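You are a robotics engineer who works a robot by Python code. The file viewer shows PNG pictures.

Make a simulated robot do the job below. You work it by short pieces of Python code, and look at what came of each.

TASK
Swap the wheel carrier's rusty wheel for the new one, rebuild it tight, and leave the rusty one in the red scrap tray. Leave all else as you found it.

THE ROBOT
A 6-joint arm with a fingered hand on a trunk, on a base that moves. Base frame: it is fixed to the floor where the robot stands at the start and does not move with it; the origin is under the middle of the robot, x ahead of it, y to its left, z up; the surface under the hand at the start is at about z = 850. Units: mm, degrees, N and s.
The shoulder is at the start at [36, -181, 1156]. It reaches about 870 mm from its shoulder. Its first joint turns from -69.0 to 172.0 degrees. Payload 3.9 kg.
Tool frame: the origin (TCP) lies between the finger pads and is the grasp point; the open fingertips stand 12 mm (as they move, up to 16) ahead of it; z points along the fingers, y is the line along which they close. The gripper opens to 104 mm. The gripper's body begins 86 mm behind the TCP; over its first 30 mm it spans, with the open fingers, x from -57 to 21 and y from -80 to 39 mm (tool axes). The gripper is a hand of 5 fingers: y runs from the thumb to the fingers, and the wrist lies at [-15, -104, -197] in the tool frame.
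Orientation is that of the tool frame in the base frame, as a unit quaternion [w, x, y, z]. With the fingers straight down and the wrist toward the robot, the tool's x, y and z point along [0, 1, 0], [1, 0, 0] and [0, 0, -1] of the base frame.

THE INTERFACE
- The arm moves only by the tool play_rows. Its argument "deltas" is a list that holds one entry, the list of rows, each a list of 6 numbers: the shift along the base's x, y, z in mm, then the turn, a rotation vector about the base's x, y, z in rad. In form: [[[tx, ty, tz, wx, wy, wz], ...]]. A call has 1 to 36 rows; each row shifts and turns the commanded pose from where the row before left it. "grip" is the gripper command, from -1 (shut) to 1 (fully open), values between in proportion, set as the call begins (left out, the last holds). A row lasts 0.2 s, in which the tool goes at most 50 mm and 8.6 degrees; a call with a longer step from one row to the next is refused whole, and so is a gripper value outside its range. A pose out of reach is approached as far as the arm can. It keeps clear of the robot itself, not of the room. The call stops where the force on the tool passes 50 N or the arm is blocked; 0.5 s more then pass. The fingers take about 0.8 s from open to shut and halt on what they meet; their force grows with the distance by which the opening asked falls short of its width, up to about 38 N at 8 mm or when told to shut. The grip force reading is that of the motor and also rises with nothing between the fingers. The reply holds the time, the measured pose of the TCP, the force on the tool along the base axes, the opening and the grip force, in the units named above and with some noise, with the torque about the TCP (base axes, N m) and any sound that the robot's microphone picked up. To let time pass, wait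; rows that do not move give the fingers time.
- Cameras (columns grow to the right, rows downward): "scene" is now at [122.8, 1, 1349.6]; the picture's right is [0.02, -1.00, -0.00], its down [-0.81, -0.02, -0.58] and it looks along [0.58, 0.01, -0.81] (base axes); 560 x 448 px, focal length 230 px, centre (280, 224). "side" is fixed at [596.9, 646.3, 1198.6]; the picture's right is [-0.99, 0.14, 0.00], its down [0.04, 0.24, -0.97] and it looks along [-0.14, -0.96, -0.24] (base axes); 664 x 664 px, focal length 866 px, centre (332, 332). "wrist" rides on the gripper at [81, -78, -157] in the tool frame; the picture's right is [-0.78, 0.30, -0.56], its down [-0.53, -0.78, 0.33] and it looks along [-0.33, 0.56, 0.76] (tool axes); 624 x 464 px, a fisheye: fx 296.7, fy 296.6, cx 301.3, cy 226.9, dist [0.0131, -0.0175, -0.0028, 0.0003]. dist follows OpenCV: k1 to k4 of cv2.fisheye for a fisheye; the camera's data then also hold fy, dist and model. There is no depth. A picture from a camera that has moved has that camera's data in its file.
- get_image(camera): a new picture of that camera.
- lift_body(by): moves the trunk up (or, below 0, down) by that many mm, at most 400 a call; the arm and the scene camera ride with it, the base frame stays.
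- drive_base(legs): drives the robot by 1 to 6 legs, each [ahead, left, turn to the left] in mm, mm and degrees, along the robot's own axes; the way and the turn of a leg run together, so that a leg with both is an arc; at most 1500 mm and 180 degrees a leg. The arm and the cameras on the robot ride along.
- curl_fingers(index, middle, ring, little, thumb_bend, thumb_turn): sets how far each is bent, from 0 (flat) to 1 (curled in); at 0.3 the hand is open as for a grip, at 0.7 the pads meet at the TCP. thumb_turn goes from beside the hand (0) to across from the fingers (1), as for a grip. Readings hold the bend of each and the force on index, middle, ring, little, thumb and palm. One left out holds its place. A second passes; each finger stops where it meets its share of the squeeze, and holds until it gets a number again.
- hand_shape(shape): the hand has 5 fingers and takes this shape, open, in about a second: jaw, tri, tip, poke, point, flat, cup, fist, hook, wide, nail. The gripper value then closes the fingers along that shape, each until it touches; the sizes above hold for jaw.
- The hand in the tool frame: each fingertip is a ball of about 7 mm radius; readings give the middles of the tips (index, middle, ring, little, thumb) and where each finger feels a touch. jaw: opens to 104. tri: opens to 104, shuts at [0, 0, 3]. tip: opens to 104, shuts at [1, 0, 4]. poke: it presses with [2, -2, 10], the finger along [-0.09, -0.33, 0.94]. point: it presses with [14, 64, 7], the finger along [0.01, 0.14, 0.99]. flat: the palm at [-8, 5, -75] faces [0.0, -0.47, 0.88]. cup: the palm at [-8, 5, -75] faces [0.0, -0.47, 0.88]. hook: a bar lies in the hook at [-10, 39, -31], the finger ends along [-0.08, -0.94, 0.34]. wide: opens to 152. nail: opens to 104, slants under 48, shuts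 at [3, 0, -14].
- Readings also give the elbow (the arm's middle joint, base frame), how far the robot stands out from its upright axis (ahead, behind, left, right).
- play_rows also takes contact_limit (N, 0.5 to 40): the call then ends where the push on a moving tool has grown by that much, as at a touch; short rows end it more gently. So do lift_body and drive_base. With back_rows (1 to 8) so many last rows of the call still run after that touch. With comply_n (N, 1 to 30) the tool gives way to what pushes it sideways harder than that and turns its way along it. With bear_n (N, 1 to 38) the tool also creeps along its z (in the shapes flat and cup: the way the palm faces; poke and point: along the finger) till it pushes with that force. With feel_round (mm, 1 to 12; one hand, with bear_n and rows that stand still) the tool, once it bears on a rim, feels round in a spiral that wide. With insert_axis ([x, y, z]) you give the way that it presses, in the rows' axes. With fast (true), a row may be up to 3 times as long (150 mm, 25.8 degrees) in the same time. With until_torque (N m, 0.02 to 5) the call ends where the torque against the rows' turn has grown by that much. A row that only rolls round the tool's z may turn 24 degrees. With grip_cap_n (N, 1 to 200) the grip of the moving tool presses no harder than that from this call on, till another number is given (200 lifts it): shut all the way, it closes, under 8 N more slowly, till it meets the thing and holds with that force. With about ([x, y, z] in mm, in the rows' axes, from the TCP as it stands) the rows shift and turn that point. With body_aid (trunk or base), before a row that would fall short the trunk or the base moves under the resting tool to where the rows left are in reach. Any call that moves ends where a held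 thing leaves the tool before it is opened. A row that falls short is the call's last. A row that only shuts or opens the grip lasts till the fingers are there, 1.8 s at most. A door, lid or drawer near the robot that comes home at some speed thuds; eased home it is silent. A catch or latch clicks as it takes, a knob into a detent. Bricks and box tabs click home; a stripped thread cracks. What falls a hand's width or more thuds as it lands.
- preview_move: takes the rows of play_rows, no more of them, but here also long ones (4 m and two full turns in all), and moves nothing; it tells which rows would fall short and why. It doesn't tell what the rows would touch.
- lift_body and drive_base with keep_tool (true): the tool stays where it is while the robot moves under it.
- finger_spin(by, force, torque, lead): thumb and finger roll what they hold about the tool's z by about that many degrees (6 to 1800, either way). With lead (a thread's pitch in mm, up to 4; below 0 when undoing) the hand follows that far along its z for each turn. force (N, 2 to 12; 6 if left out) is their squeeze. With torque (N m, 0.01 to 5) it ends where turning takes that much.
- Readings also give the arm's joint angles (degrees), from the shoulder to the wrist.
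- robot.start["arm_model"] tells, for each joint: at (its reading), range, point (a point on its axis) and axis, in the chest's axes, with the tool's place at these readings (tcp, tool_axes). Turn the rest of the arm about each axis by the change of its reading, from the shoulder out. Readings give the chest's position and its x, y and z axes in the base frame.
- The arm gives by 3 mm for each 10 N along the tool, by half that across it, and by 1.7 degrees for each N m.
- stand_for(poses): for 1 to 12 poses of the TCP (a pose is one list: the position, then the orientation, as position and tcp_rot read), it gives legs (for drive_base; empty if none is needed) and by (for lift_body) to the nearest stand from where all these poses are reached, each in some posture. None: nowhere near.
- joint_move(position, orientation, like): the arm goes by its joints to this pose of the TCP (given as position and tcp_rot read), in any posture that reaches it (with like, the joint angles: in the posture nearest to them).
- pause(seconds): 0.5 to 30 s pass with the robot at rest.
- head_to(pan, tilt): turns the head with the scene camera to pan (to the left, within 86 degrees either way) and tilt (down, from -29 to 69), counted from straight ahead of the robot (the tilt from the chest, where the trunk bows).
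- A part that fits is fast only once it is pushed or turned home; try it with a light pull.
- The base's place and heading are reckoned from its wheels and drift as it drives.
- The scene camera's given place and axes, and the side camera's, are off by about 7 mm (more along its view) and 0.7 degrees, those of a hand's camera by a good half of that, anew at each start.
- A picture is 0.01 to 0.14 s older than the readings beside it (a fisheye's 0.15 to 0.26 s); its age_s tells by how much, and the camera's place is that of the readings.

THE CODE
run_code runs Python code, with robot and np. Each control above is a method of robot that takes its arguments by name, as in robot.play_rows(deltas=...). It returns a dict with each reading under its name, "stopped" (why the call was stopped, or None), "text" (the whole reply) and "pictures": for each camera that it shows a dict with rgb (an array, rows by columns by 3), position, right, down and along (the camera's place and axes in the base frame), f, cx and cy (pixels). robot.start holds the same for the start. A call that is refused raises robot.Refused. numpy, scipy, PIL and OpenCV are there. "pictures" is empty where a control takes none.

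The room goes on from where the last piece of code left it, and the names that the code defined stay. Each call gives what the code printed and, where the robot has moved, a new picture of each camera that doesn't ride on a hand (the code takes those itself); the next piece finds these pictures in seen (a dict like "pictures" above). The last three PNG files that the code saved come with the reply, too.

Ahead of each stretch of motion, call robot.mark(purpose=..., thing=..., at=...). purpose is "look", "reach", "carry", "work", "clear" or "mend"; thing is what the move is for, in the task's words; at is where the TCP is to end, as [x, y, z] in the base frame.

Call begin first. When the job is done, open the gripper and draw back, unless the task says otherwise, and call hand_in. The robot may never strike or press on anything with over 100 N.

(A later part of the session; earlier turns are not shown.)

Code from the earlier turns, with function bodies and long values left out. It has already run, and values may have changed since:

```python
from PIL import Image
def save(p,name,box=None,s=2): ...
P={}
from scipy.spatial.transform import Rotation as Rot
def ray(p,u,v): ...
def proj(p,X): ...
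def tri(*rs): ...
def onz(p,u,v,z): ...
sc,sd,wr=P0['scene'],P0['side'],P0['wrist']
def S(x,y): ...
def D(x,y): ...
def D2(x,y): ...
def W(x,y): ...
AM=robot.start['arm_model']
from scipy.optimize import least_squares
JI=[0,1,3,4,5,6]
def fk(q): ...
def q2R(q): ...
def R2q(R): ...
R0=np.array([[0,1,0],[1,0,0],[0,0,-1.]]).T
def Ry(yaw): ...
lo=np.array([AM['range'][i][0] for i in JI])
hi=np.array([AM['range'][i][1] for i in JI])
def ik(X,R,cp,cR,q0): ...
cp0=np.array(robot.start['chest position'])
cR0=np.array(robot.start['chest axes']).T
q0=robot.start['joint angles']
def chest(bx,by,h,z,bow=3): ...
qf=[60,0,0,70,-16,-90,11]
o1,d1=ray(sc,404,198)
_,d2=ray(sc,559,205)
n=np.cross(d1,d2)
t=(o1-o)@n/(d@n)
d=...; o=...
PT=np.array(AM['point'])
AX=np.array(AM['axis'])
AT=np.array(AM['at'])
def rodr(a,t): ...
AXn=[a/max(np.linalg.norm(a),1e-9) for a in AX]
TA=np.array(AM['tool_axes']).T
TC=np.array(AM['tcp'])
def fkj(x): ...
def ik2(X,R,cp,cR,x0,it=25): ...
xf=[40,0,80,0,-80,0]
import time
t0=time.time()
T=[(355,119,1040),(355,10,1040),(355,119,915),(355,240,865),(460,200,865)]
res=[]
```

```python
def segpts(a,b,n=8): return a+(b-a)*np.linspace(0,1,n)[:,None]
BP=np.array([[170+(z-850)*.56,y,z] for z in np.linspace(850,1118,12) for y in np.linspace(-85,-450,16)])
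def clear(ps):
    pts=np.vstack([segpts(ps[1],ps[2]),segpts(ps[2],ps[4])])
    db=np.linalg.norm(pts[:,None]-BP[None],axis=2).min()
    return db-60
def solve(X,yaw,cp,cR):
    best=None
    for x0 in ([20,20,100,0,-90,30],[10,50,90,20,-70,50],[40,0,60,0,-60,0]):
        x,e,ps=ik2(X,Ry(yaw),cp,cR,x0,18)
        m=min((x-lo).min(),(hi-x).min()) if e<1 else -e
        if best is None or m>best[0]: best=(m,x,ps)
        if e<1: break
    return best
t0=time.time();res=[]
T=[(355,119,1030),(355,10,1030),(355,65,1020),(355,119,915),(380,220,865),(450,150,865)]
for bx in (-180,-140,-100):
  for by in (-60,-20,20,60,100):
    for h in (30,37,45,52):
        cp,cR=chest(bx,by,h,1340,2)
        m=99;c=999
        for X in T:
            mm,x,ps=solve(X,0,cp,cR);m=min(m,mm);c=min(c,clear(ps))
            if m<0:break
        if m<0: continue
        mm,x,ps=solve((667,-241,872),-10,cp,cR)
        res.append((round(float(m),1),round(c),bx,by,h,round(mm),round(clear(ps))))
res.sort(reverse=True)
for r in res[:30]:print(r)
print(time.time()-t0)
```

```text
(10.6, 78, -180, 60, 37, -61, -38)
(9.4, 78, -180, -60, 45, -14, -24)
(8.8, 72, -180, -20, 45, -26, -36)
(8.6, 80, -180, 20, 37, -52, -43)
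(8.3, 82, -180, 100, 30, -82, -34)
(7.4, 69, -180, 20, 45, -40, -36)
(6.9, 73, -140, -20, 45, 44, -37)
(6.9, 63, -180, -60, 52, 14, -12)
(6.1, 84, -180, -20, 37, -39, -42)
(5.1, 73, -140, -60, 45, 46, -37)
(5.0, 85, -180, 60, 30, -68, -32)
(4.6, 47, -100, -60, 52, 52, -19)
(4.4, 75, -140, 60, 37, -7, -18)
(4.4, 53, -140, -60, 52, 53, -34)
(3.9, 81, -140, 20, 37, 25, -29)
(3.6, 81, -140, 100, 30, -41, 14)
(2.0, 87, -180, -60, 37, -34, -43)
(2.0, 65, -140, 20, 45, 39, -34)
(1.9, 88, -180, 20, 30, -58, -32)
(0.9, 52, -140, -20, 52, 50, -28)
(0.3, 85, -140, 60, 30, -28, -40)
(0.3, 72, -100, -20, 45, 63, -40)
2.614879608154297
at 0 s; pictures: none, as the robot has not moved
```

```python
seeds=[[20,20,100,0,-90,30],[10,50,90,20,-70,50],[40,0,60,0,-60,0],[-30,80,70,60,-40,40],[-50,90,60,120,-30,-20],[-20,70,90,40,-60,60]]
def solveall(X,yaw,cp,cR):
    out=[]
    for x0 in seeds:
        x,e,ps=ik2(X,Ry(yaw),cp,cR,x0,20)
        if e<1 and not any(np.abs(x-o[1]).max()<3 for o in out):
            out.append((min((x-lo).min(),(hi-x).min()),x,ps,clear(ps)))
    return out
t0=time.time();res=[]
T=[(355,119,1030),(355,10,1030),(355,65,1020),(355,119,915),(380,220,865),(450,150,865)]
for bx in (-180,-140,-100):
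  for by in (-180,-140,-100,-60,-20):
    for h in (45,52,60,68,75):
        cp,cR=chest(bx,by,h,1340,2)
        m=99;c=999
        for X in T:
            mm,x,ps=solve(X,0,cp,cR);m=min(m,mm);c=min(c,clear(ps))
            if m<0:break
        if m<0: continue
        b=(-99,)
        for yw in (-30,0,30):
            for o in solveall((667,-241,872),yw,cp,cR):
                if o[0]>3 and o[3]>b[0]: b=(round(o[3]),yw,o[1].round())
        res.append((round(float(m),1),round(c),bx,by,h,b))
res.sort(reverse=True,key=lambda r:r[0])
for r in res[:40]:print(r)
print(time.time()-t0)
```

```text
(11.8, 64, -180, -180, 52, (-30, 0, array([ 38.,  41.,  28.,  19., -40.,  23.])))
(9.4, 78, -180, -60, 45, (-99,))
(9.3, 64, -180, -140, 52, (-28, 0, array([ 34.,  44.,  30.,  25., -40.,  20.])))
(8.8, 78, -180, -100, 45, (-99,))
(8.8, 72, -180, -20, 45, (-99,))
(7.8, 52, -140, -140, 52, (-34, 30, array([ 15.,  54.,  50.,  62., -42., -14.])))
(7.3, 24, -100, -180, 60, (30, 30, array([-25.,  68.,  73.,  59., -23.,  26.])))
(7.0, 64, -180, -100, 52, (-23, 0, array([ 34.,  48.,  27.,  32., -38.,  14.])))
(6.9, 63, -180, -60, 52, (-99,))
(6.9, 73, -140, -20, 45, (-35, 0, array([ 19.,  50.,  45.,  38., -41.,  17.])))
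(6.4, 53, -140, -100, 52, (-24, 30, array([ 13.,  57.,  46.,  71., -41., -22.])))
(6.3, 43, -180, -100, 60, (-25, 0, array([  9.,  57.,  39.,  46., -36.,  26.])))
(5.8, 50, -180, -180, 60, (-33, -30, array([ 33.,  45.,  26.,   4., -50.,  66.])))
(5.7, 74, -180, -140, 45, (-99,))
(5.4, 52, -140, -180, 52, (-41, 30, array([ 19.,  50.,  51.,  54., -44., -10.])))
(5.2, 35, -140, -180, 60, (-11, 30, array([ -3.,  62.,  58.,  68., -34.,   0.])))
(5.1, 73, -140, -60, 45, (-7, 30, array([ 38.,  49.,  26.,  63., -47., -41.])))
(4.6, 47, -100, -60, 52, (14, 30, array([-14.,  67.,  63.,  84., -29., -11.])))
(4.4, 53, -140, -60, 52, (-11, 30, array([ 15.,  59.,  38.,  79., -42., -33.])))
(4.1, 46, -180, -140, 60, (-28, 0, array([ 13.,  55.,  41.,  38., -39.,  31.])))
(4.0, 24, -100, -140, 60, (56, 30, array([-35.,  74.,  72.,  70., -14.,  23.])))
(3.5, 72, -180, -180, 45, (-99,))
(2.6, 31, -180, -180, 68, (4, 30, array([ 13.,  63.,  25.,  87., -38., -32.])))
(2.5, 33, -140, -140, 60, (5, 30, array([ -9.,  65.,  55.,  80., -31.,  -8.])))
(2.3, 46, -100, -100, 52, (-2, 30, array([-10.,  64.,  67.,  71., -32.,  -1.])))
(1.5, 70, -140, -100, 45, (-32, 30, array([ 31.,  47.,  38.,  57., -47., -29.])))
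(1.5, 30, -140, -100, 60, (15, 30, array([-11.,  68.,  50.,  94., -30., -20.])))
(1.1, 1, -140, -140, 68, (59, 30, array([-35.,  76.,  54., 119., -17., -20.])))
(1.1, 22, -100, -100, 60, (77, 30, array([-43.,  80.,  69., 100.,  -9.,   1.])))
(0.9, 52, -140, -20, 52, (-24, 0, array([ -0.,  59.,  51.,  48., -35.,  29.])))
(0.3, 72, -100, -20, 45, (-19, 30, array([  6.,  59.,  54.,  76., -41., -24.])))
6.734378814697266
at 0 s; pictures: none, as the robot has not moved
```

```python
t0=time.time();res=[]
T=[((355,119,1040),0),((355,10,1040),0),((355,119,975),-20),((355,119,975),25),((355,10,975),-20),((355,10,975),25),((355,119,915),0),((355,220,865),0),((440,150,865),0),((270,119,865),0)]
for bx in (-280,-240,-200,-160):
  for by in (0,60,120,180,240,300):
    for h in (8,15,22,30,37,45):
        cp,cR=chest(bx,by,h,1340,2)
        m=99;c=999
        for X,yw in T:
            mm,x,ps=solve(X,yw,cp,cR);m=min(m,mm);c=min(c,clear(ps))
            if m<0:break
        if m<0: continue
        res.append((round(float(m),1),round(c),bx,by,h))
res.sort(reverse=True,key=lambda r:r[0])
for r in res[:16]:print(r)
res=[]
for bx in (-100,-50,0):
  for by in (-60,0,60,120,180,240):
    for h in (15,30,37,45,55):
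        cp,cR=chest(bx,by,h,1340,2)
        b=(-99,)
        for yw in (-30,-15,0,):
            for o in solveall((667,-241,872),yw,cp,cR):
                if o[0]>5 and o[3]>b[0]: b=(round(o[3]),yw,o[1].round(),o[2][2].round())
        res.append((b[0],bx,by,h,b))
res.sort(reverse=True,key=lambda r:r[0])
for r in res[:24]:print(r)
print(time.time()-t0)
```

```text
(25.3, 25, -280, 300, 22)
(21.4, 25, -280, 300, 15)
(21.3, 25, -280, 240, 22)
(19.6, 25, -240, 300, 15)
(19.1, 25, -280, 180, 30)
(18.2, 25, -280, 60, 37)
(17.7, 25, -240, 240, 22)
(17.2, 25, -280, 120, 30)
(17.2, 25, -200, 300, 15)
(17.1, 25, -280, 120, 37)
(16.6, 25, -280, 0, 45)
(15.1, 25, -240, 60, 37)
(15.0, 25, -280, 180, 22)
(14.5, 25, -280, 0, 37)
(14.3, 25, -280, 240, 15)
(13.9, 25, -280, 300, 8)
(70, 0, 240, 45, (70, 0, array([-40.,  76.,  43., 145., -21., -41.]), array([ 359., -111., 1259.])))
(66, -50, 180, 55, (66, 0, array([-44.,  74.,  37., 153., -21., -40.]), array([ 355., -112., 1255.])))
(66, 0, 0, 45, (66, -15, array([-45.,  75.,  91.,  17., -39., 106.]), array([ 350., -357., 1259.])))
(54, -50, -60, 55, (54, -30, array([-37.,  71.,  86.,  27., -53., 111.]), array([ 350., -350., 1238.])))
(40, -50, 240, 55, (40, -30, array([-41.,  68.,  40.,  83., -16.,  46.]), array([ 334.,  -61., 1228.])))
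(37, -100, 60, 55, (37, 0, array([-41.,  73.,  59.,  66., -12.,  46.]), array([ 303., -231., 1248.])))
(34, -100, 0, 55, (34, 0, array([-39.,  72.,  66.,  44., -18.,  67.]), array([ 302., -290., 1243.])))
(34, -50, 120, 45, (34, 0, array([-37.,  73.,  65.,  61., -14.,  42.]), array([ 300., -232., 1244.])))
(34, 0, 180, 37, (34, 0, array([-34.,  73.,  69.,  66., -15.,  31.]), array([ 302., -215., 1243.])))
(32, -50, 180, 45, (32, 0, array([-27.,  72.,  51.,  98., -20.,  -2.]), array([ 309., -160., 1233.])))
(32, 0, 240, 37, (32, 0, array([-22.,  71.,  52.,  99., -23., -12.]), array([ 314., -141., 1228.])))
(31, -100, 120, 55, (31, 0, array([-28.,  71.,  41., 106., -20.,  -5.]), array([ 309., -156., 1231.])))
(26, -50, 60, 45, (26, 0, array([-34.,  71.,  73.,  41., -21.,  60.]), array([ 296., -291., 1233.])))
(26, 0, 120, 37, (26, 0, array([-34.,  71.,  77.,  42., -20.,  54.]), array([ 295., -275., 1234.])))
(22, 0, -60, 45, (22, 0, array([-32.,  65.,  93.,  19., -40.,  79.]), array([ 329., -411., 1207.])))
(20, -100, -60, 55, (20, 0, array([-29.,  68.,  71.,  37., -29.,  67.]), array([ 299., -340., 1218.])))
(20, 0, 240, 55, (20, 0, array([-44.,  58.,  21.,  -0.,  34., 102.]), array([ 341.,  -80., 1197.])))
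(15, -50, 240, 45, (15, -15, array([ -9.,  66.,  33.,  86., -27.,   2.]), array([ 320.,  -73., 1203.])))
(6, -50, 0, 45, (6, 0, array([-25.,  65.,  79.,  33., -32.,  60.]), array([ 291., -340., 1202.])))
(6, 0, 60, 37, (6, 0, array([-27.,  65.,  84.,  33., -31.,  57.]), array([ 287., -326., 1203.])))
(3, -100, 180, 55, (3, -30, array([-12.,  64.,  28.,  65., -28.,  39.]), array([ 310.,  -69., 1193.])))
(1, -50, 180, 15, (1, -15, array([ 54.,  30.,  15.,  20., -35.,  -1.]), array([ 312.,  -83., 1190.])))
(-1, -100, -60, 15, (-1, 0, array([ 60.,  11.,  11.,   2., -33.,   6.]), array([ 281., -209., 1195.])))
(-3, -100, 180, 45, (-3, -30, array([ 22.,  57.,  19.,  40., -33.,  28.]), array([ 314.,  -52., 1180.])))
18.660324573516846
at 0 s; pictures: none, as the robot has not moved
```

```python
t0=time.time();res=[]
T=[((355,119,1040),0),((355,10,1040),0),((355,119,975),-20),((355,119,975),25),((355,10,975),-20),((355,10,975),20),((355,119,915),0),((360,290,865),0),((250,300,865),0),((250,300,1000),0),((240,100,865),0),((440,260,865),0)]
for bx in (-280,-250,-220,-190):
  for by in (120,160,200,240,280,320):
    for h in (15,20,25,30,35,40):
        cp,cR=chest(bx,by,h,1335,2)
        m=99;c=999;w=None
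        for X,yw in T:
            mm,x,ps=solve(X,yw,cp,cR)
            if mm<m: m=mm;w=(X,yw,x.round())
            if m<0:break
        if m<0: continue
        res.append((round(float(m),1),bx,by,h,w))
res.sort(reverse=True,key=lambda r:r[0])
for r in res[:16]:print(r)
print(time.time()-t0)
```

```text
(7.6, -280, 320, 20, ((250, 300, 1000), 0, array([ 16., -15., 114., -26., -90.,  10.])))
(1.6, -280, 200, 30, ((250, 300, 1000), 0, array([ 19., -21., 106., -38., -87.,  19.])))
(0.7, -280, 320, 15, ((250, 300, 1000), 0, array([ 17., -22., 110., -30., -87.,   5.])))
(0.6, -280, 240, 25, ((250, 300, 1000), 0, array([ 18., -22., 108., -36., -87.,  14.])))
(0.3, -280, 280, 20, ((250, 300, 1000), 0, array([ 17., -23., 109., -33., -87.,   9.])))
6.988044261932373
at 0 s; pictures: none, as the robot has not moved
```

```python
def armpts(x,cp,cR):
    p,Rr,ps,As=fkj(x);ps=ps@cR.T+cp;As=As@cR.T
    fe=ps[3]+As[3]*((ps[4]-ps[3])@As[3])
    return np.vstack([segpts(ps[1],ps[2]),segpts(ps[2],fe),segpts(fe,ps[4],3),ps[5][None]])
def clear2(x,cp,cR):
    return np.linalg.norm(armpts(x,cp,cR)[:,None]-BP[None],axis=2).min()-55
t0=time.time();res=[]
T=[((355,119,1040),0),((355,10,1040),0),((355,119,975),-20),((355,119,975),25),((355,10,975),-20),((355,10,975),20),((355,119,915),0),((370,290,865),0),((370,290,1010),0),((260,260,865),25),((260,260,1000),25),((240,100,865),0),((440,260,865),20)]
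for bx in (-280,-250,-220,-190):
  for by in (120,160,200,240,280,320):
    for h in (15,20,25,30,35,40):
        cp,cR=chest(bx,by,h,1335,2)
        m=99;c=999;w=None
        for X,yw in T:
            mm,x,ps=solve(X,yw,cp,cR)
            if mm<m: m=mm;w=(X,yw,x.round())
            if m<0:break
        if m<0: continue
        res.append((round(float(m),1),bx,by,h,w))
res.sort(reverse=True,key=lambda r:r[0])
for r in res[:14]:print(r)
res=[]
for bx in (-90,-60,-30):
  for by in (60,120,180,240):
    for h in (15,25,35,45,55):
        cp,cR=chest(bx,by,h,1335,2)
        b=(-99,)
        for yw in (-45,-30,-15,0,):
            for o in solveall((667,-241,872),yw,cp,cR):
                c=clear2(o[1],cp,cR)
                if o[0]>5 and c>b[0] and o[1][3]<100: b=(round(c),yw,o[1].round(),o[2][2].round())
        res.append((b[0],bx,by,h,b))
res.sort(reverse=True,key=lambda r:r[0])
for r in res[:20]:print(r)
print(time.time()-t0)
```

```text
(20.5, -280, 320, 20, ((260, 260, 1000), 25, array([ 14.,   6., 120.,   9., -95.,  -0.])))
(18.2, -280, 200, 30, ((370, 290, 1010), 0, array([ 34.,  -5.,  86., -22., -86.,  26.])))
(16.7, -280, 240, 25, ((370, 290, 1010), 0, array([ 34.,  -6.,  87., -21., -85.,  22.])))
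(15.4, -280, 280, 20, ((370, 290, 1010), 0, array([ 34.,  -8.,  87., -20., -84.,  18.])))
(14.4, -280, 320, 15, ((370, 290, 1010), 0, array([ 35.,  -9.,  86., -18., -83.,  14.])))
(12.9, -250, 280, 20, ((370, 290, 1010), 0, array([ 30., -10.,  94., -22., -87.,  16.])))
(12.1, -250, 320, 15, ((370, 290, 1010), 0, array([ 31., -11.,  93., -20., -86.,  12.])))
(11.7, -280, 120, 35, ((260, 260, 1000), 25, array([ 20., -11., 110., -17., -90.,   4.])))
(10.8, -280, 160, 30, ((260, 260, 1000), 25, array([ 19., -12., 111., -14., -91.,  -0.])))
(10.5, -280, 240, 20, ((370, 290, 1010), 0, array([ 36., -12.,  82., -25., -82.,  20.])))
(10.4, -280, 200, 25, ((260, 260, 1000), 25, array([ 19., -13., 112., -12., -92.,  -5.])))
(9.4, -220, 320, 15, ((370, 290, 1010), 0, array([ 26., -14., 100., -22., -88.,  10.])))
(9.3, -280, 280, 15, ((370, 290, 1010), 0, array([ 37., -14.,  82., -23., -81.,  16.])))
(6.6, -250, 280, 15, ((370, 290, 1010), 0, array([ 32., -16.,  89., -25., -83.,  13.])))
(61, -30, 240, 55, (61, -45, array([-61.,  72.,  53.,  57., -18., 101.]), array([ 353.,  -77., 1261.])))
(52, -60, 180, 55, (52, -45, array([-54.,  74.,  57.,  52., -26., 104.]), array([ 337., -123., 1259.])))
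(51, -30, 120, 45, (51, -15, array([-57.,  80.,  70.,  18., -13., 112.]), array([ 332., -235., 1280.])))
(49, -30, 60, 45, (49, 0, array([-52.,  79.,  74.,  14., -10., 102.]), array([ 330., -295., 1274.])))
(41, -30, 180, 45, (41, -30, array([-48.,  76.,  66.,  37., -23.,  97.]), array([ 320., -179., 1259.])))
(39, -90, 60, 55, (39, -15, array([-52.,  76.,  64.,  35., -16.,  98.]), array([ 317., -235., 1265.])))
(39, -30, 240, 45, (39, -15, array([-36.,  72.,  50.,  87., -16.,  24.]), array([ 320., -111., 1236.])))
(33, -60, 240, 55, (33, -30, array([-32.,  67.,  33.,  87., -21.,  34.]), array([ 333.,  -46., 1212.])))
(30, -90, 120, 55, (30, -15, array([-47.,  73.,  56.,  57., -13.,  70.]), array([ 308., -179., 1249.])))
(29, -60, 180, 45, (29, 0, array([-20.,  70.,  47.,  96., -24.,  -6.]), array([ 304., -152., 1220.])))
(27, -90, 180, 55, (27, -15, array([-26.,  69.,  35.,  95., -21.,  12.]), array([ 315.,  -95., 1215.])))
(21, -60, 120, 45, (21, 0, array([-32.,  72.,  63.,  66., -17.,  34.]), array([ 294., -227., 1233.])))
(10, -60, 60, 45, (10, 0, array([-30.,  70.,  71.,  46., -23.,  53.]), array([ 289., -286., 1223.])))
(9, -30, 240, 35, (9, 0, array([ 11.,  62.,  33.,  82., -38., -25.]), array([ 316.,  -96., 1187.])))
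(4, -90, 120, 25, (4, 0, array([ 51.,  38.,  17.,  37., -39., -20.]), array([ 302., -122., 1187.])))
(4, -60, 240, 35, (4, -30, array([ 28.,  54.,  23.,  36., -36.,  22.]), array([ 319.,  -41., 1171.])))
(0, -60, 240, 45, (0, -30, array([ -8.,  64.,  35.,  59., -30.,  37.]), array([ 308.,  -68., 1186.])))
(-1, -90, 60, 15, (-1, -15, array([ 59.,  19.,  11.,   0., -34.,  17.]), array([ 290., -138., 1190.])))
(-1, -90, 120, 45, (-1, 0, array([ -9.,  65.,  50.,  71., -29.,  10.]), array([ 278., -192., 1193.])))
(-5, -30, 180, 35, (-5, 0, array([ -9.,  64.,  59.,  67., -31.,   8.]), array([ 277., -189., 1187.])))
20.730162382125854
at 0 s; pictures: none, as the robot has not moved
```

```python
robot.mark(purpose='look',thing='instruction board of the wheel carrier',at=[605,85,1211])
r=robot.head_to(pan=-22,tilt=50)
print(r['text'])
ims=[robot.get_image(camera='scene')['pictures']['scene'] for _ in range(6)]
p=dict(ims[0]);p['rgb']=np.mean([i['rgb'] for i in ims],0).astype(np.uint8)
sc2=p
save(p,'a.png',(230,140,560,400),4.5)
```

```text
time: 1.3
position: [604.6, 84.8, 1210.8]
tcp_rot: [0.001, 0.708, 0.707, 0.0]
contact_force: [0.6, 0.2, 0.4]
torque: [-0.02, 0.01, -0.01]
grip_width: 103.8
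grasp_force: 0.0
shape: jaw
bend: [0.3, 0.3, 0.3, 0.3, 0.3, 0.97]
finger forces: [0.0, 0.1, 0.0, 0.0, 0.1, 0.0]
fingertips: [[6.1, 58.5, 2.9], [-10.4, 59.1, 3.8], [-28.5, 59.4, 0.5], [-42.8, 56.3, -19.7], [0.1, -59.0, 2.1]]
joint angles: [92.4, -22.9, 0.0, 63.7, 163.8, 114.7, -169.0]
elbow: [346.0, -51.4, 1165.8]
trunk travel left (down, up): [-264.0, 193.0]
robot x, y, heading: [1.4, 4.6, 0.2]
stands out: [680.0, 284.0, 284.0, 284.0]
chest position: [-0.2, -1.2, 1158.5]
chest axes: [[0.9948, 0.0001, -0.1015], [0.0, 1.0, 0.0007], [0.1015, -0.0007, 0.9948]]
head pan, tilt: [-22.0, 50.0]
at 1 s; pictures: scene, side, a.png
```

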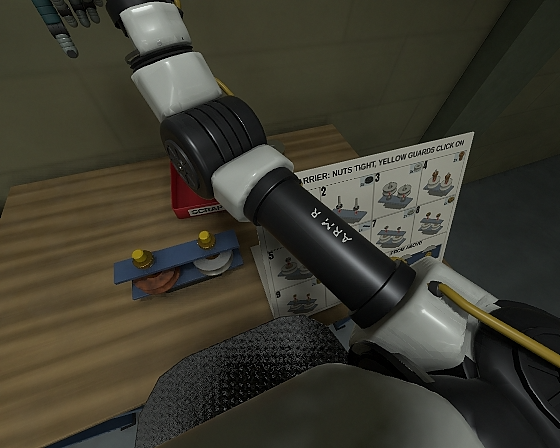

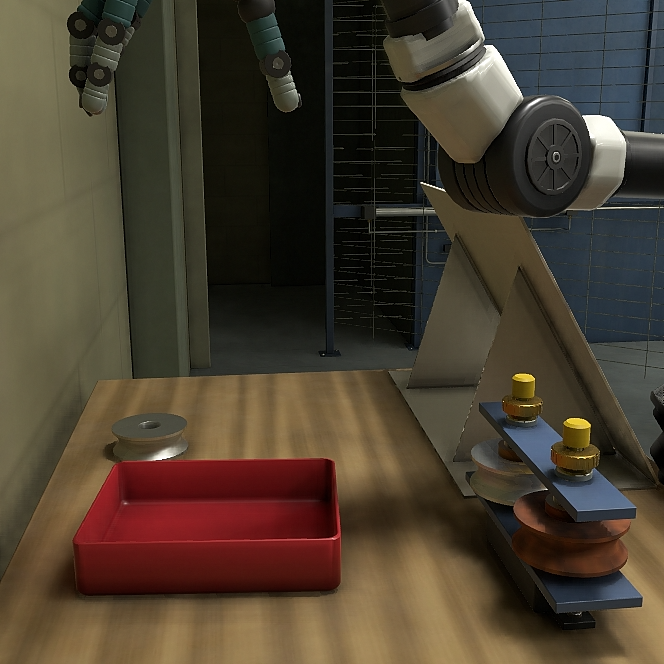

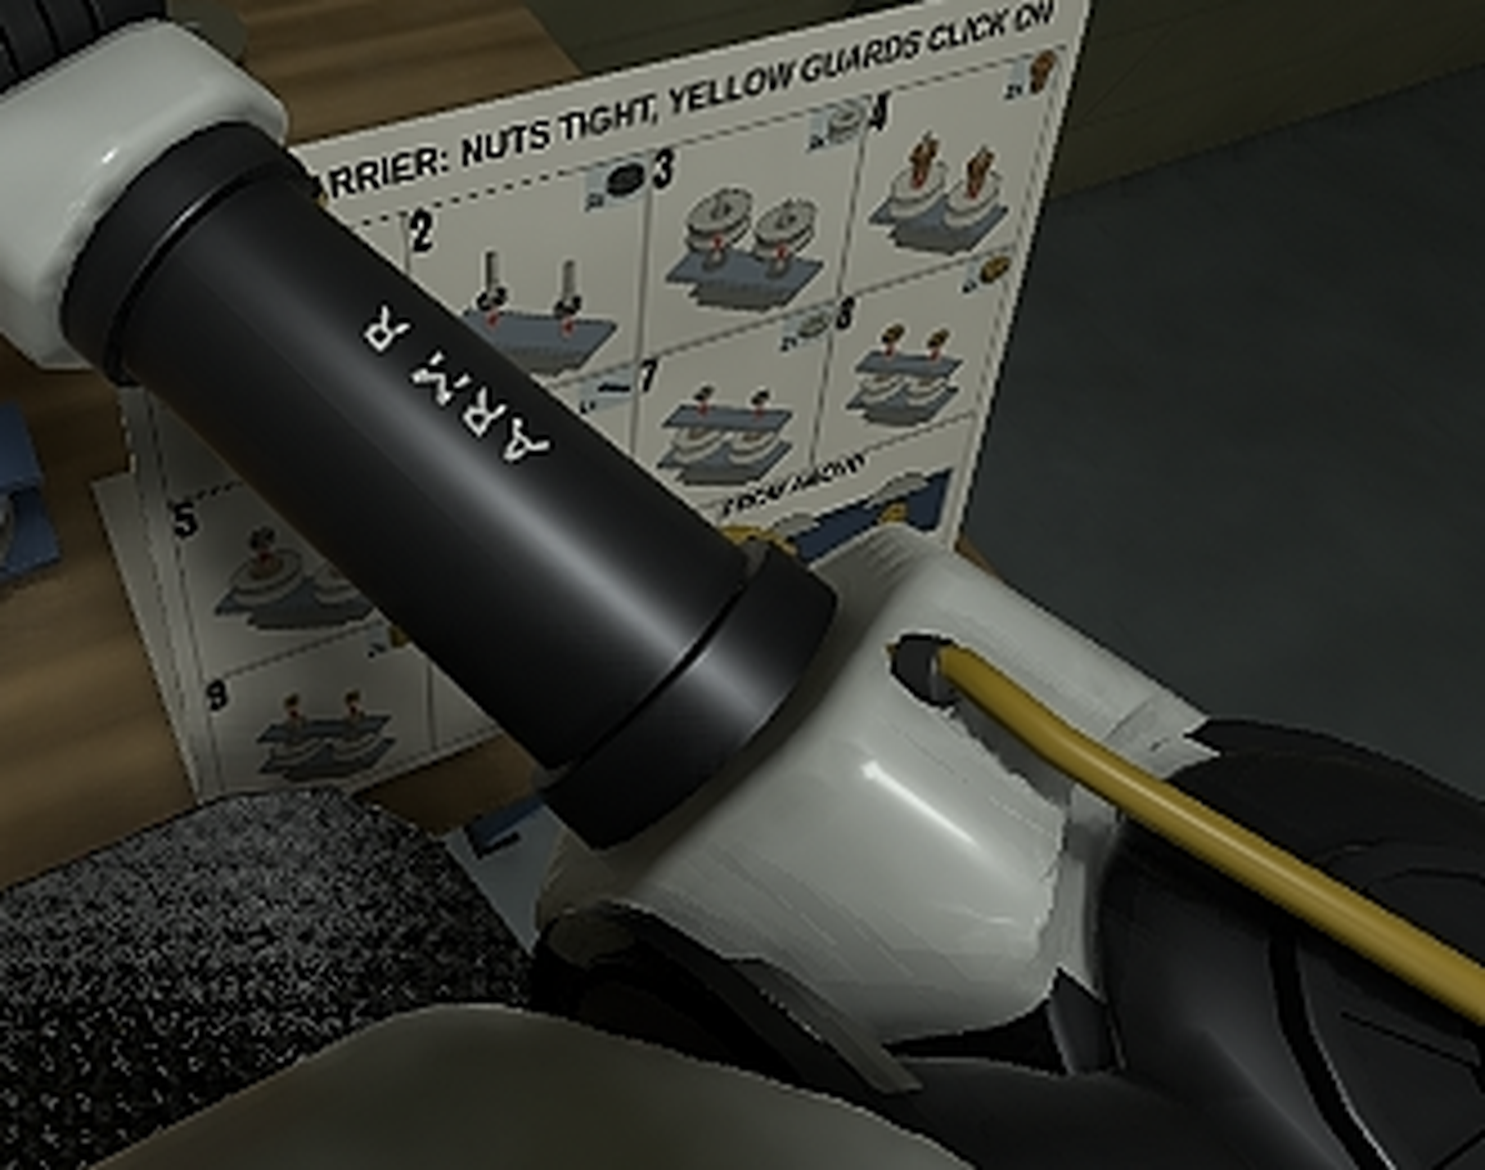

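```python
def snap(c,n=4):
    ims=[robot.get_image(camera=c)['pictures'][c] for _ in range(n)]
    p=dict(ims[-1]);p['rgb']=np.mean([i['rgb'] for i in ims],0).round().astype(np.uint8)
    for k in ('position','right','down','along'): p[k]=np.mean([i[k] for i in ims],0)
    return p
sd0=snap('side',8); wr0=snap('wrist',4)
KEYS=['time','position','tcp_rot','contact_force','torque','grip_width','grasp_force','finger forces','joint angles']
cur=None
def show(r,more=()):
    global cur
    cur=r
    print('stopped:',r['stopped'])
    known=('time','position','tcp_rot','contact_force','torque','grip_width','grasp_force','shape','bend','finger forces','fingertips','joint angles','elbow','trunk travel','robot x','stands out','chest','head pan')
    print(' | '.join(f"{k}: {r[k]}" for k in list(KEYS)+list(more) if k in r))
    for l in r['text'].split('\n'):
        if not l.startswith(known): print('  >>',l)
    return r
robot.mark(purpose='reach',thing='yellow guard over the rusty wheel',at=[355,119,1060])
th=28;d=Rot.from_euler('z',-th/2,degrees=True).apply([-272,216,0])/np.sinc(th/360)
r=show(robot.drive_base(legs=[[float(d[0]),float(d[1]),th]]),['robot x, y, heading'])
r=show(robot.lift_body(by=175),['chest position','chest axes','trunk travel left (down, up)','robot x, y, heading','stands out'])
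```

```text
stopped: None
time: 4.3 | position: [220.1, 576.6, 1212.3] | tcp_rot: [0.0, 0.513, 0.858, 0.001] | contact_force: [-0.8, 1.2, 0.2] | torque: [0.0, 0.02, 0.01] | grip_width: 103.8 | grasp_force: 0.1 | finger forces: [0.0, 0.1, 0.0, 0.0, 0.1, 0.0] | joint angles: [92.5, -22.9, 0.0, 63.5, 163.8, 114.7, -169.0] | robot x, y, heading: [-269.6, 215.2, 28.3]
stopped: None
time: 7.1 | position: [198.3, 563.8, 1430.4] | tcp_rot: [0.02, 0.515, 0.857, 0.032] | contact_force: [-0.1, 0.9, -0.3] | torque: [-0.03, 0.03, 0.01] | grip_width: 103.8 | grasp_force: 0.0 | finger forces: [0.0, 0.1, 0.0, 0.0, 0.0, 0.1] | joint angles: [91.6, -22.7, 0.0, 61.7, 163.9, 113.4, -168.5] | chest position: [-294.1, 201.7, 1334.3] | chest axes: [[0.88, 0.475, -0.0034], [-0.475, 0.88, 0.0006], [0.0033, 0.0011, 1.0]] | trunk travel left (down, up): [-439.0, 18.0] | robot x, y, heading: [-269.6, 215.2, 28.3] | stands out: [651.0, 316.0, 285.0, 284.0]
  >> the hand was carried 26.0 mm aside
at 7 s; pictures: scene, side
```

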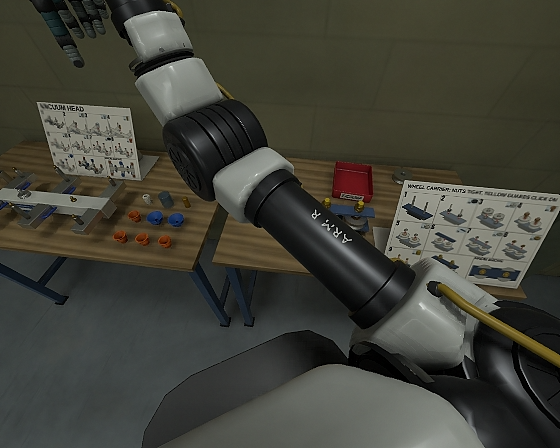

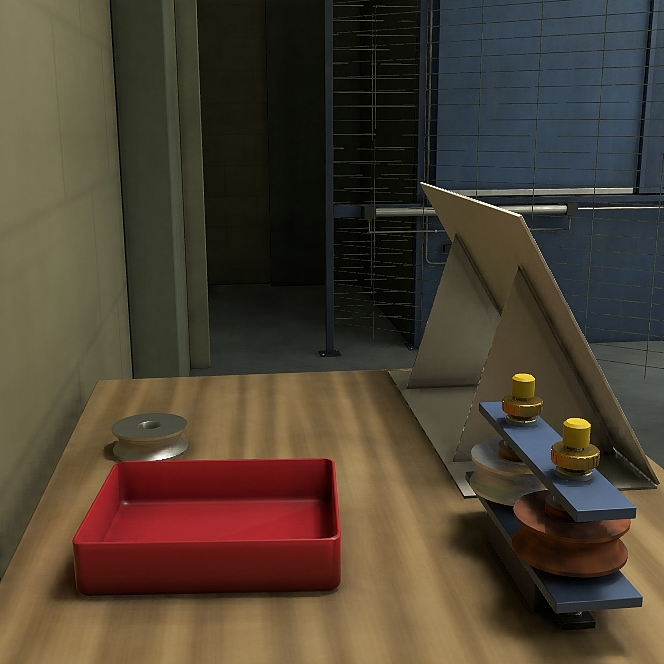

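```python
scA=snap('scene',8)
save(scA,'a.png',(375,175,560,295),8)
def chestnow():
    return np.array(cur['chest position']),np.array(cur['chest axes']).T
cp,cR=chestnow()
for X,yw in T+[((355,119,1070),0),((355,65,1030),0)]:
    m,x,ps=solve(X,yw,cp,cR);print(X,yw,round(m,1),x.round(),ps[2].round(),round(clear2(x,cp,cR)))
print('board corner',tri(ray(sd0,521,214),ray(scA,405,181)))
```

```text
(355, 119, 1040) 0 20.5 [ 22.  22. 106.   5. -95.  28.] [   8.   17. 1062.] 152
(355, 10, 1040) 0 33.6 [  4.  54. 110.  31. -79.  44.] [  -9. -154. 1143.] 61
(355, 119, 975) -20 25.5 [ 20.  13.  95. -13. -89.  44.] [ -17.   58. 1043.] 163
(355, 119, 975) 25 37.1 [ 14.  30. 102.  26. -78.   9.] [ -10.  -38. 1064.] 107
(355, 10, 975) -20 29.7 [  9.  36. 102.   7. -85.  52.] [ -23.  -76. 1073.] 57
(355, 10, 975) 20 40.8 [ -1.  55. 103.  42. -61.  22.] [ -25. -165. 1142.] 8
(355, 119, 915) 0 40.9 [ 13.  18.  93.   0. -74.  29.] [ -38.   19. 1035.] 134
(370, 290, 865) 0 18.7 [ 29.  -4.  63. -24. -60.  35.] [ -24.  170. 1060.] 306
(370, 290, 1010) 0 17.6 [ 35.  -5.  82. -22. -84.  26.] [  -3.  189. 1082.] 308
(260, 260, 865) 25 19.2 [  8.  -4.  97.  -6. -68.   3.] [-122.  115. 1012.] 250
(260, 260, 1000) 25 17.9 [ 17.  -5. 113.  -7. -92.   1.] [ -82.  145. 1028.] 269
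(240, 100, 865) 0 34.4 [ -9.  15. 110.  -5. -69.  36.] [-150.  -26. 1015.] 134
(440, 260, 865) 20 28.7 [ 40.   6.  47.   1. -51.   6.] [  46.  143. 1102.] 245
(355, 119, 1070) 0 15.8 [ 25.  23. 108.   6. -99.  28.] [  23.   20. 1072.] 164
(355, 65, 1030) 0 26.2 [ 14.  36. 108.  17. -89.  35.] [  -1.  -64. 1081.] 99
board corner (array([ 333.1,  -65.1, 1121.5]), [5.2, 5.2])
at 7 s; pictures: a.png
```

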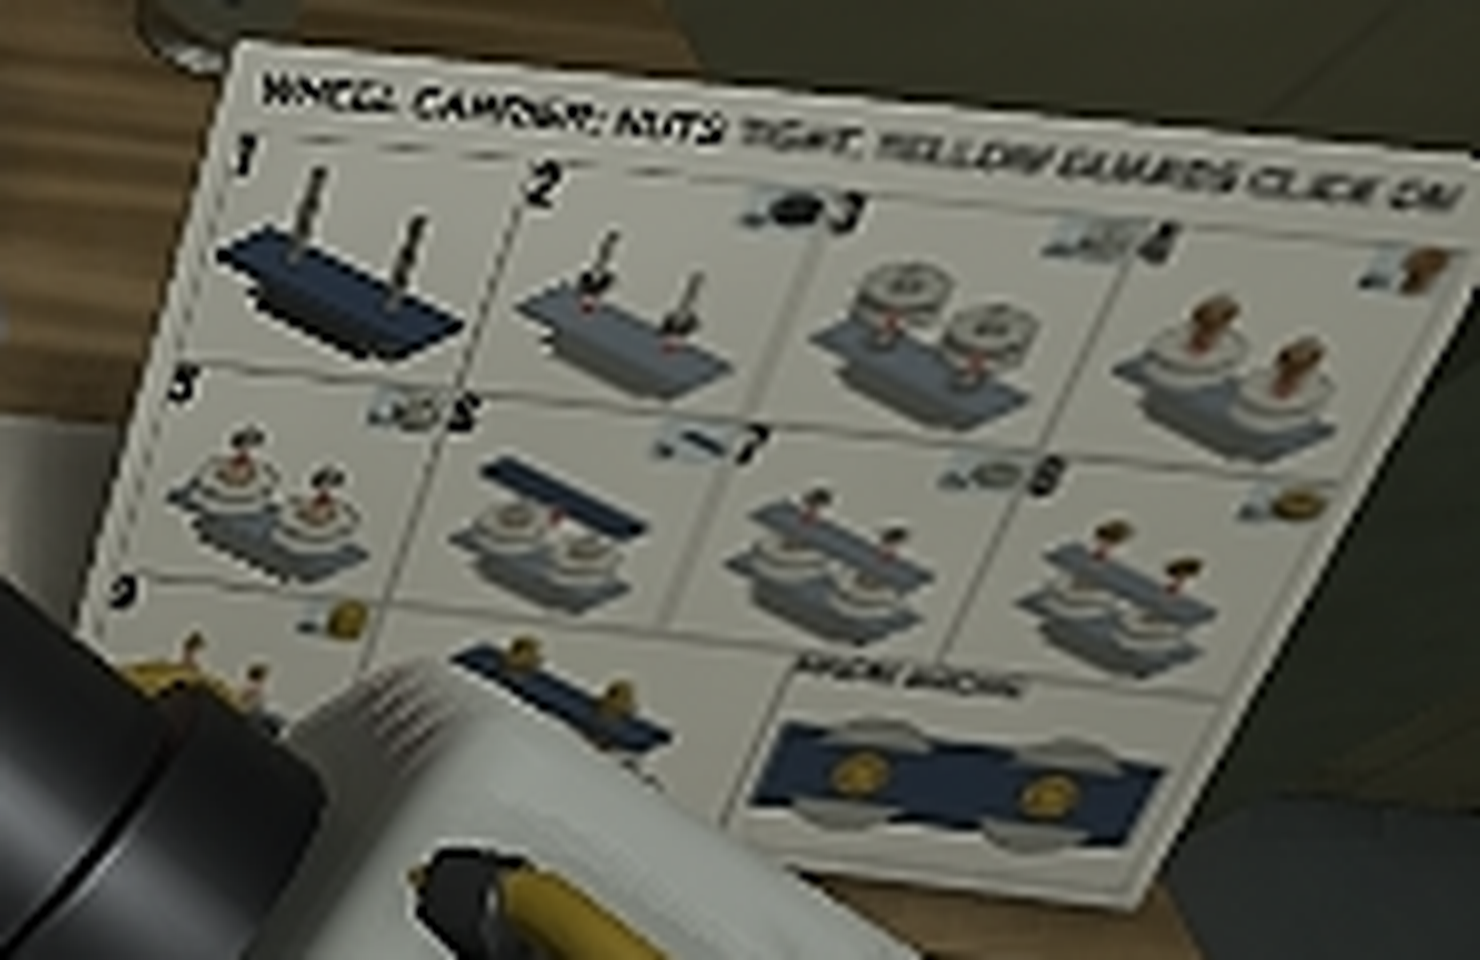

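```python
BP=np.array([[170+(z-850)*.59,y,z] for z in np.linspace(850,1123,14) for y in np.linspace(-66,-450,20)])
xa=np.array(cur['joint angles'])[JI]
m,xb,_=solve((357,125,1085),0,cp,cR);print(xb)
for s in np.linspace(0,1,11):
    x=xa+(xb-xa)*s;p,Rr,ps,As=fkj(x);print(round(s,1),(cR@p+cp).round(),(cR@ps[2]+cp).round(),round(clear2(x,cp,cR)))
```

```text
[  27.7   21.9  107.2    5.3 -101.5   26.6]
0.0 [ 195.  564. 1433.] [  32.  317. 1373.] 474
0.1 [ 332.  537. 1452.] [  53.  301. 1338.] 448
0.2 [ 430.  472. 1492.] [  69.  282. 1302.] 416
0.3 [ 471.  410. 1538.] [  81.  260. 1265.] 380
0.4 [ 467.  382. 1565.] [  87.  234. 1228.] 345
0.5 [ 447.  393. 1548.] [  88.  205. 1193.] 311
0.6 [ 433.  414. 1475.] [  84.  174. 1161.] 279
0.7 [ 432.  407. 1360.] [  76.  140. 1133.] 250
0.8 [ 428.  348. 1237.] [  64.  105. 1109.] 226
0.9 [ 406.  245. 1138.] [  49.   69. 1090.] 209
1.0 [ 357.  125. 1085.] [  32.   32. 1077.] 160
at 7 s; pictures: none, as the robot has not moved
```

```python
robot.mark(purpose='reach',thing='yellow guard over the rusty wheel',at=[357,122,1070])
try:
    r=show(robot.joint_move(position=[357,122,1070],orientation=R2q(R0),like=[26,22,0,108,6,-99,28]),['elbow','chest position'])
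    r=show(robot.hand_shape(shape='tip'),['fingertips','bend'])
    w1=snap('wrist');s1=snap('side');r1=r
    save(w1,'a.png',None,2)
except robot.Refused as e: print(e)
```

```text
stopped: None
time: 15.7 | position: [358.1, 122.9, 1070.5] | tcp_rot: [-0.002, 0.707, 0.707, 0.002] | contact_force: [0.2, -0.1, 0.0] | torque: [-0.02, 0.01, 0.0] | grip_width: 103.8 | grasp_force: 0.0 | finger forces: [0.1, 0.0, 0.1, 0.0, 0.0, 0.0] | joint angles: [25.7, 21.7, 0.0, 107.5, 5.0, -99.6, 27.3] | elbow: [22.2, 27.2, 1075.5] | chest position: [-293.5, 196.7, 1335.7]
stopped: None
time: 16.6 | position: [357.9, 122.8, 1070.4] | tcp_rot: [-0.002, 0.707, 0.707, 0.002] | contact_force: [-0.9, 0.4, -0.2] | torque: [0.02, -0.02, 0.01] | grip_width: 101.7 | grasp_force: 0.1 | finger forces: [0.1, 0.0, 0.0, 0.1, 0.0, 0.1] | joint angles: [25.6, 21.7, 0.0, 107.5, 5.0, -99.6, 27.3] | fingertips: [[0.2, 57.0, 3.4], [-8.4, -2.7, -42.6], [-25.3, -6.8, -50.3], [-36.6, -9.4, -55.4], [0.1, -59.0, 2.1]] | bend: [0.31, 0.9, 0.92, 0.92, 0.3, 0.97]
at 17 s; pictures: scene, side, a.png
```

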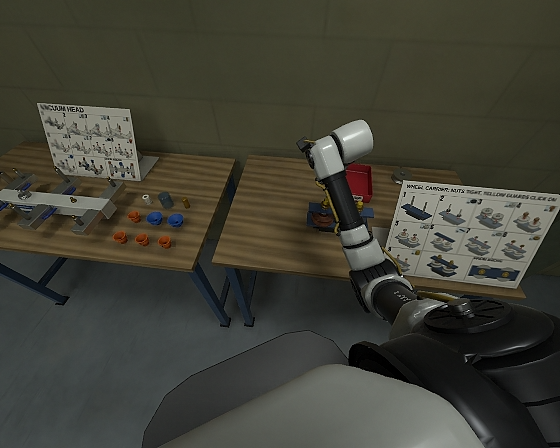

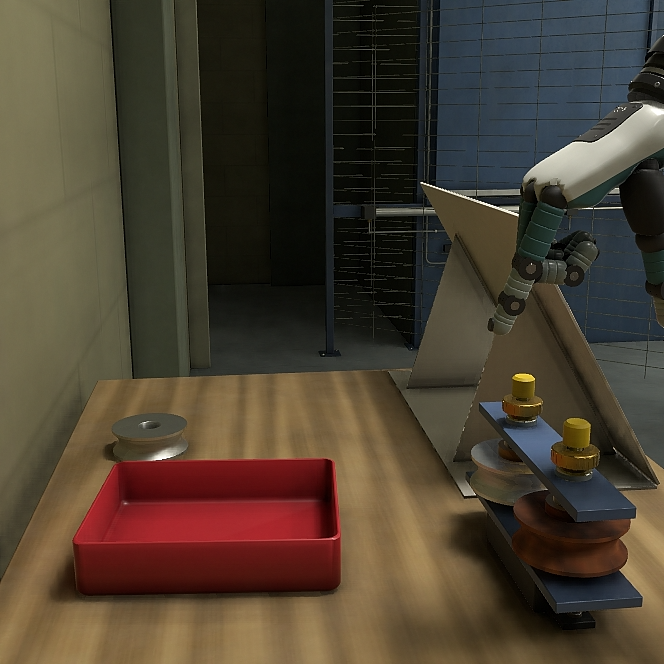

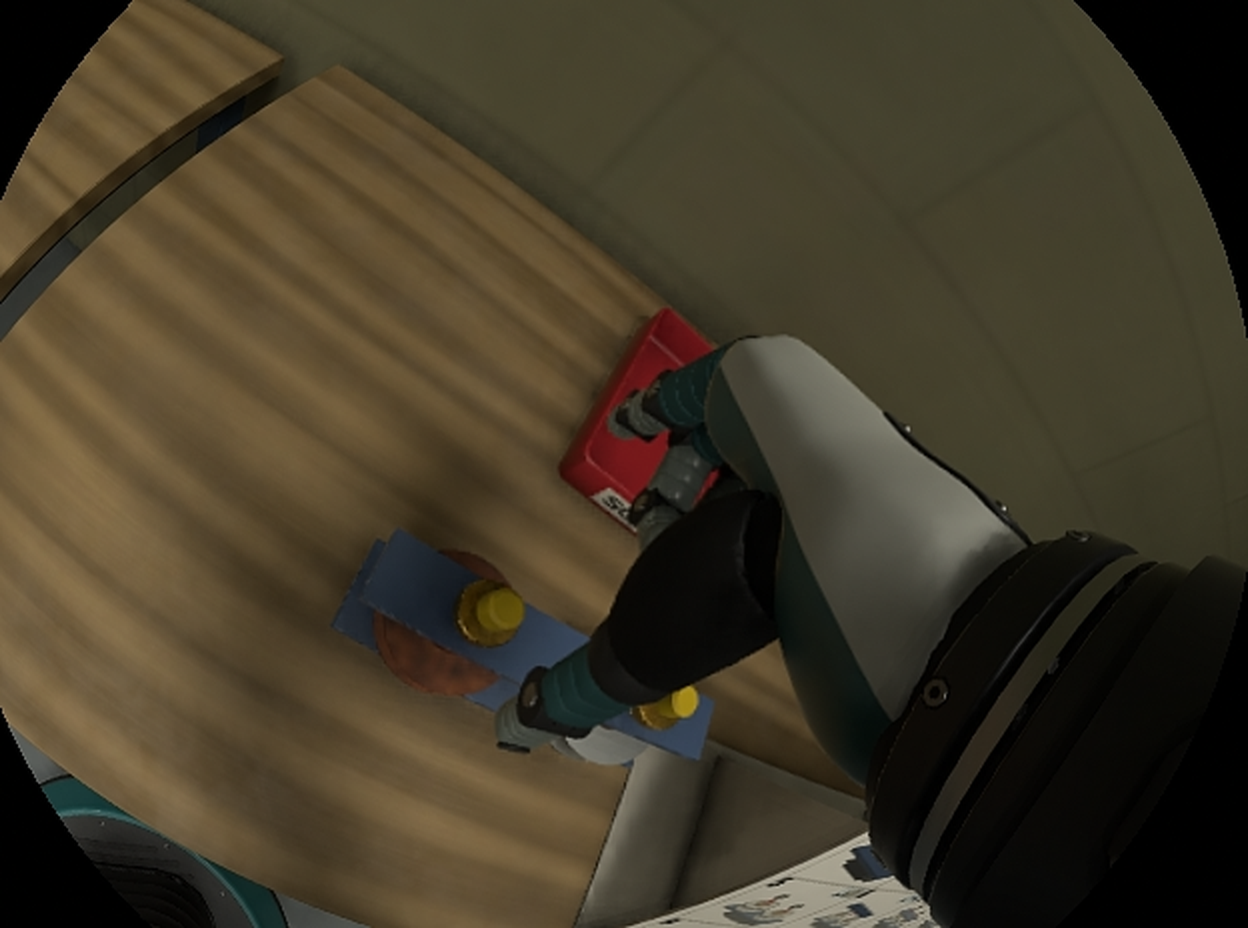

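```python
from PIL import ImageDraw
def tips(r):
    R=q2R(r['tcp_rot']);return np.array(r['fingertips'])@R.T+np.array(r['position'])
def view(p,name,box,s,pts=(),balls=(),circles=(),grid=0,gain=1.0):
    box=[int(round(b)) for b in box]
    a=np.clip(255*(p['rgb']/255.)**(1/gain),0,255).astype(np.uint8)
    im=Image.fromarray(a).crop(box);im=im.resize((int(im.width*s),int(im.height*s)),Image.BICUBIC);d=ImageDraw.Draw(im)
    f=lambda uv:((uv[0]+.5-box[0])*s,(uv[1]+.5-box[1])*s)
    for X in pts:
        x,y=f(proj(p,X));d.line([x-6,y,x+6,y],fill=(0,255,0));d.line([x,y-6,x,y+6],fill=(0,255,0))
    for X,rad in balls:
        v=np.array(X)-p['position'];v/=np.linalg.norm(v);a=np.cross(v,[0,0,1]);a/=np.linalg.norm(a);b=np.cross(v,a)
        c=[f(u) for u in proj(p,[X+rad*(np.cos(t)*a+np.sin(t)*b) for t in np.linspace(0,2*np.pi,40)])];d.line(c,fill=(255,0,255))
    for X,rad in circles:
        c=[f(u) for u in proj(p,[np.array(X)+rad*np.array([np.cos(t),np.sin(t),0]) for t in np.linspace(0,2*np.pi,60)])];d.line(c,fill=(0,255,255))
    if grid:
        for u in range((box[0]//grid+1)*grid,box[2],grid):
            x,_=f((u,0));d.line([x,0,x,8],fill=(255,255,0));d.text((x+2,8),str(u),fill=(255,255,0))
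        for v in range((box[1]//grid+1)*grid,box[3],grid):
            _,y=f((0,v));d.line([0,y,8,y],fill=(255,255,0));d.text((10,y-5),str(v),fill=(255,255,0))
    if name: im.save(name)
    return im
tp=tips(r1)
view(w1,'a.png',(160,180,380,400),5,balls=[(tp[0],7),(tp[4],7)],grid=10,gain=1.4)
view(s1,'b.png',(470,270,664,480),5,balls=[(tp[0],7),(tp[4],7)],grid=10,gain=1.4)
```

```text
at 17 s; pictures: a.png, b.png
```

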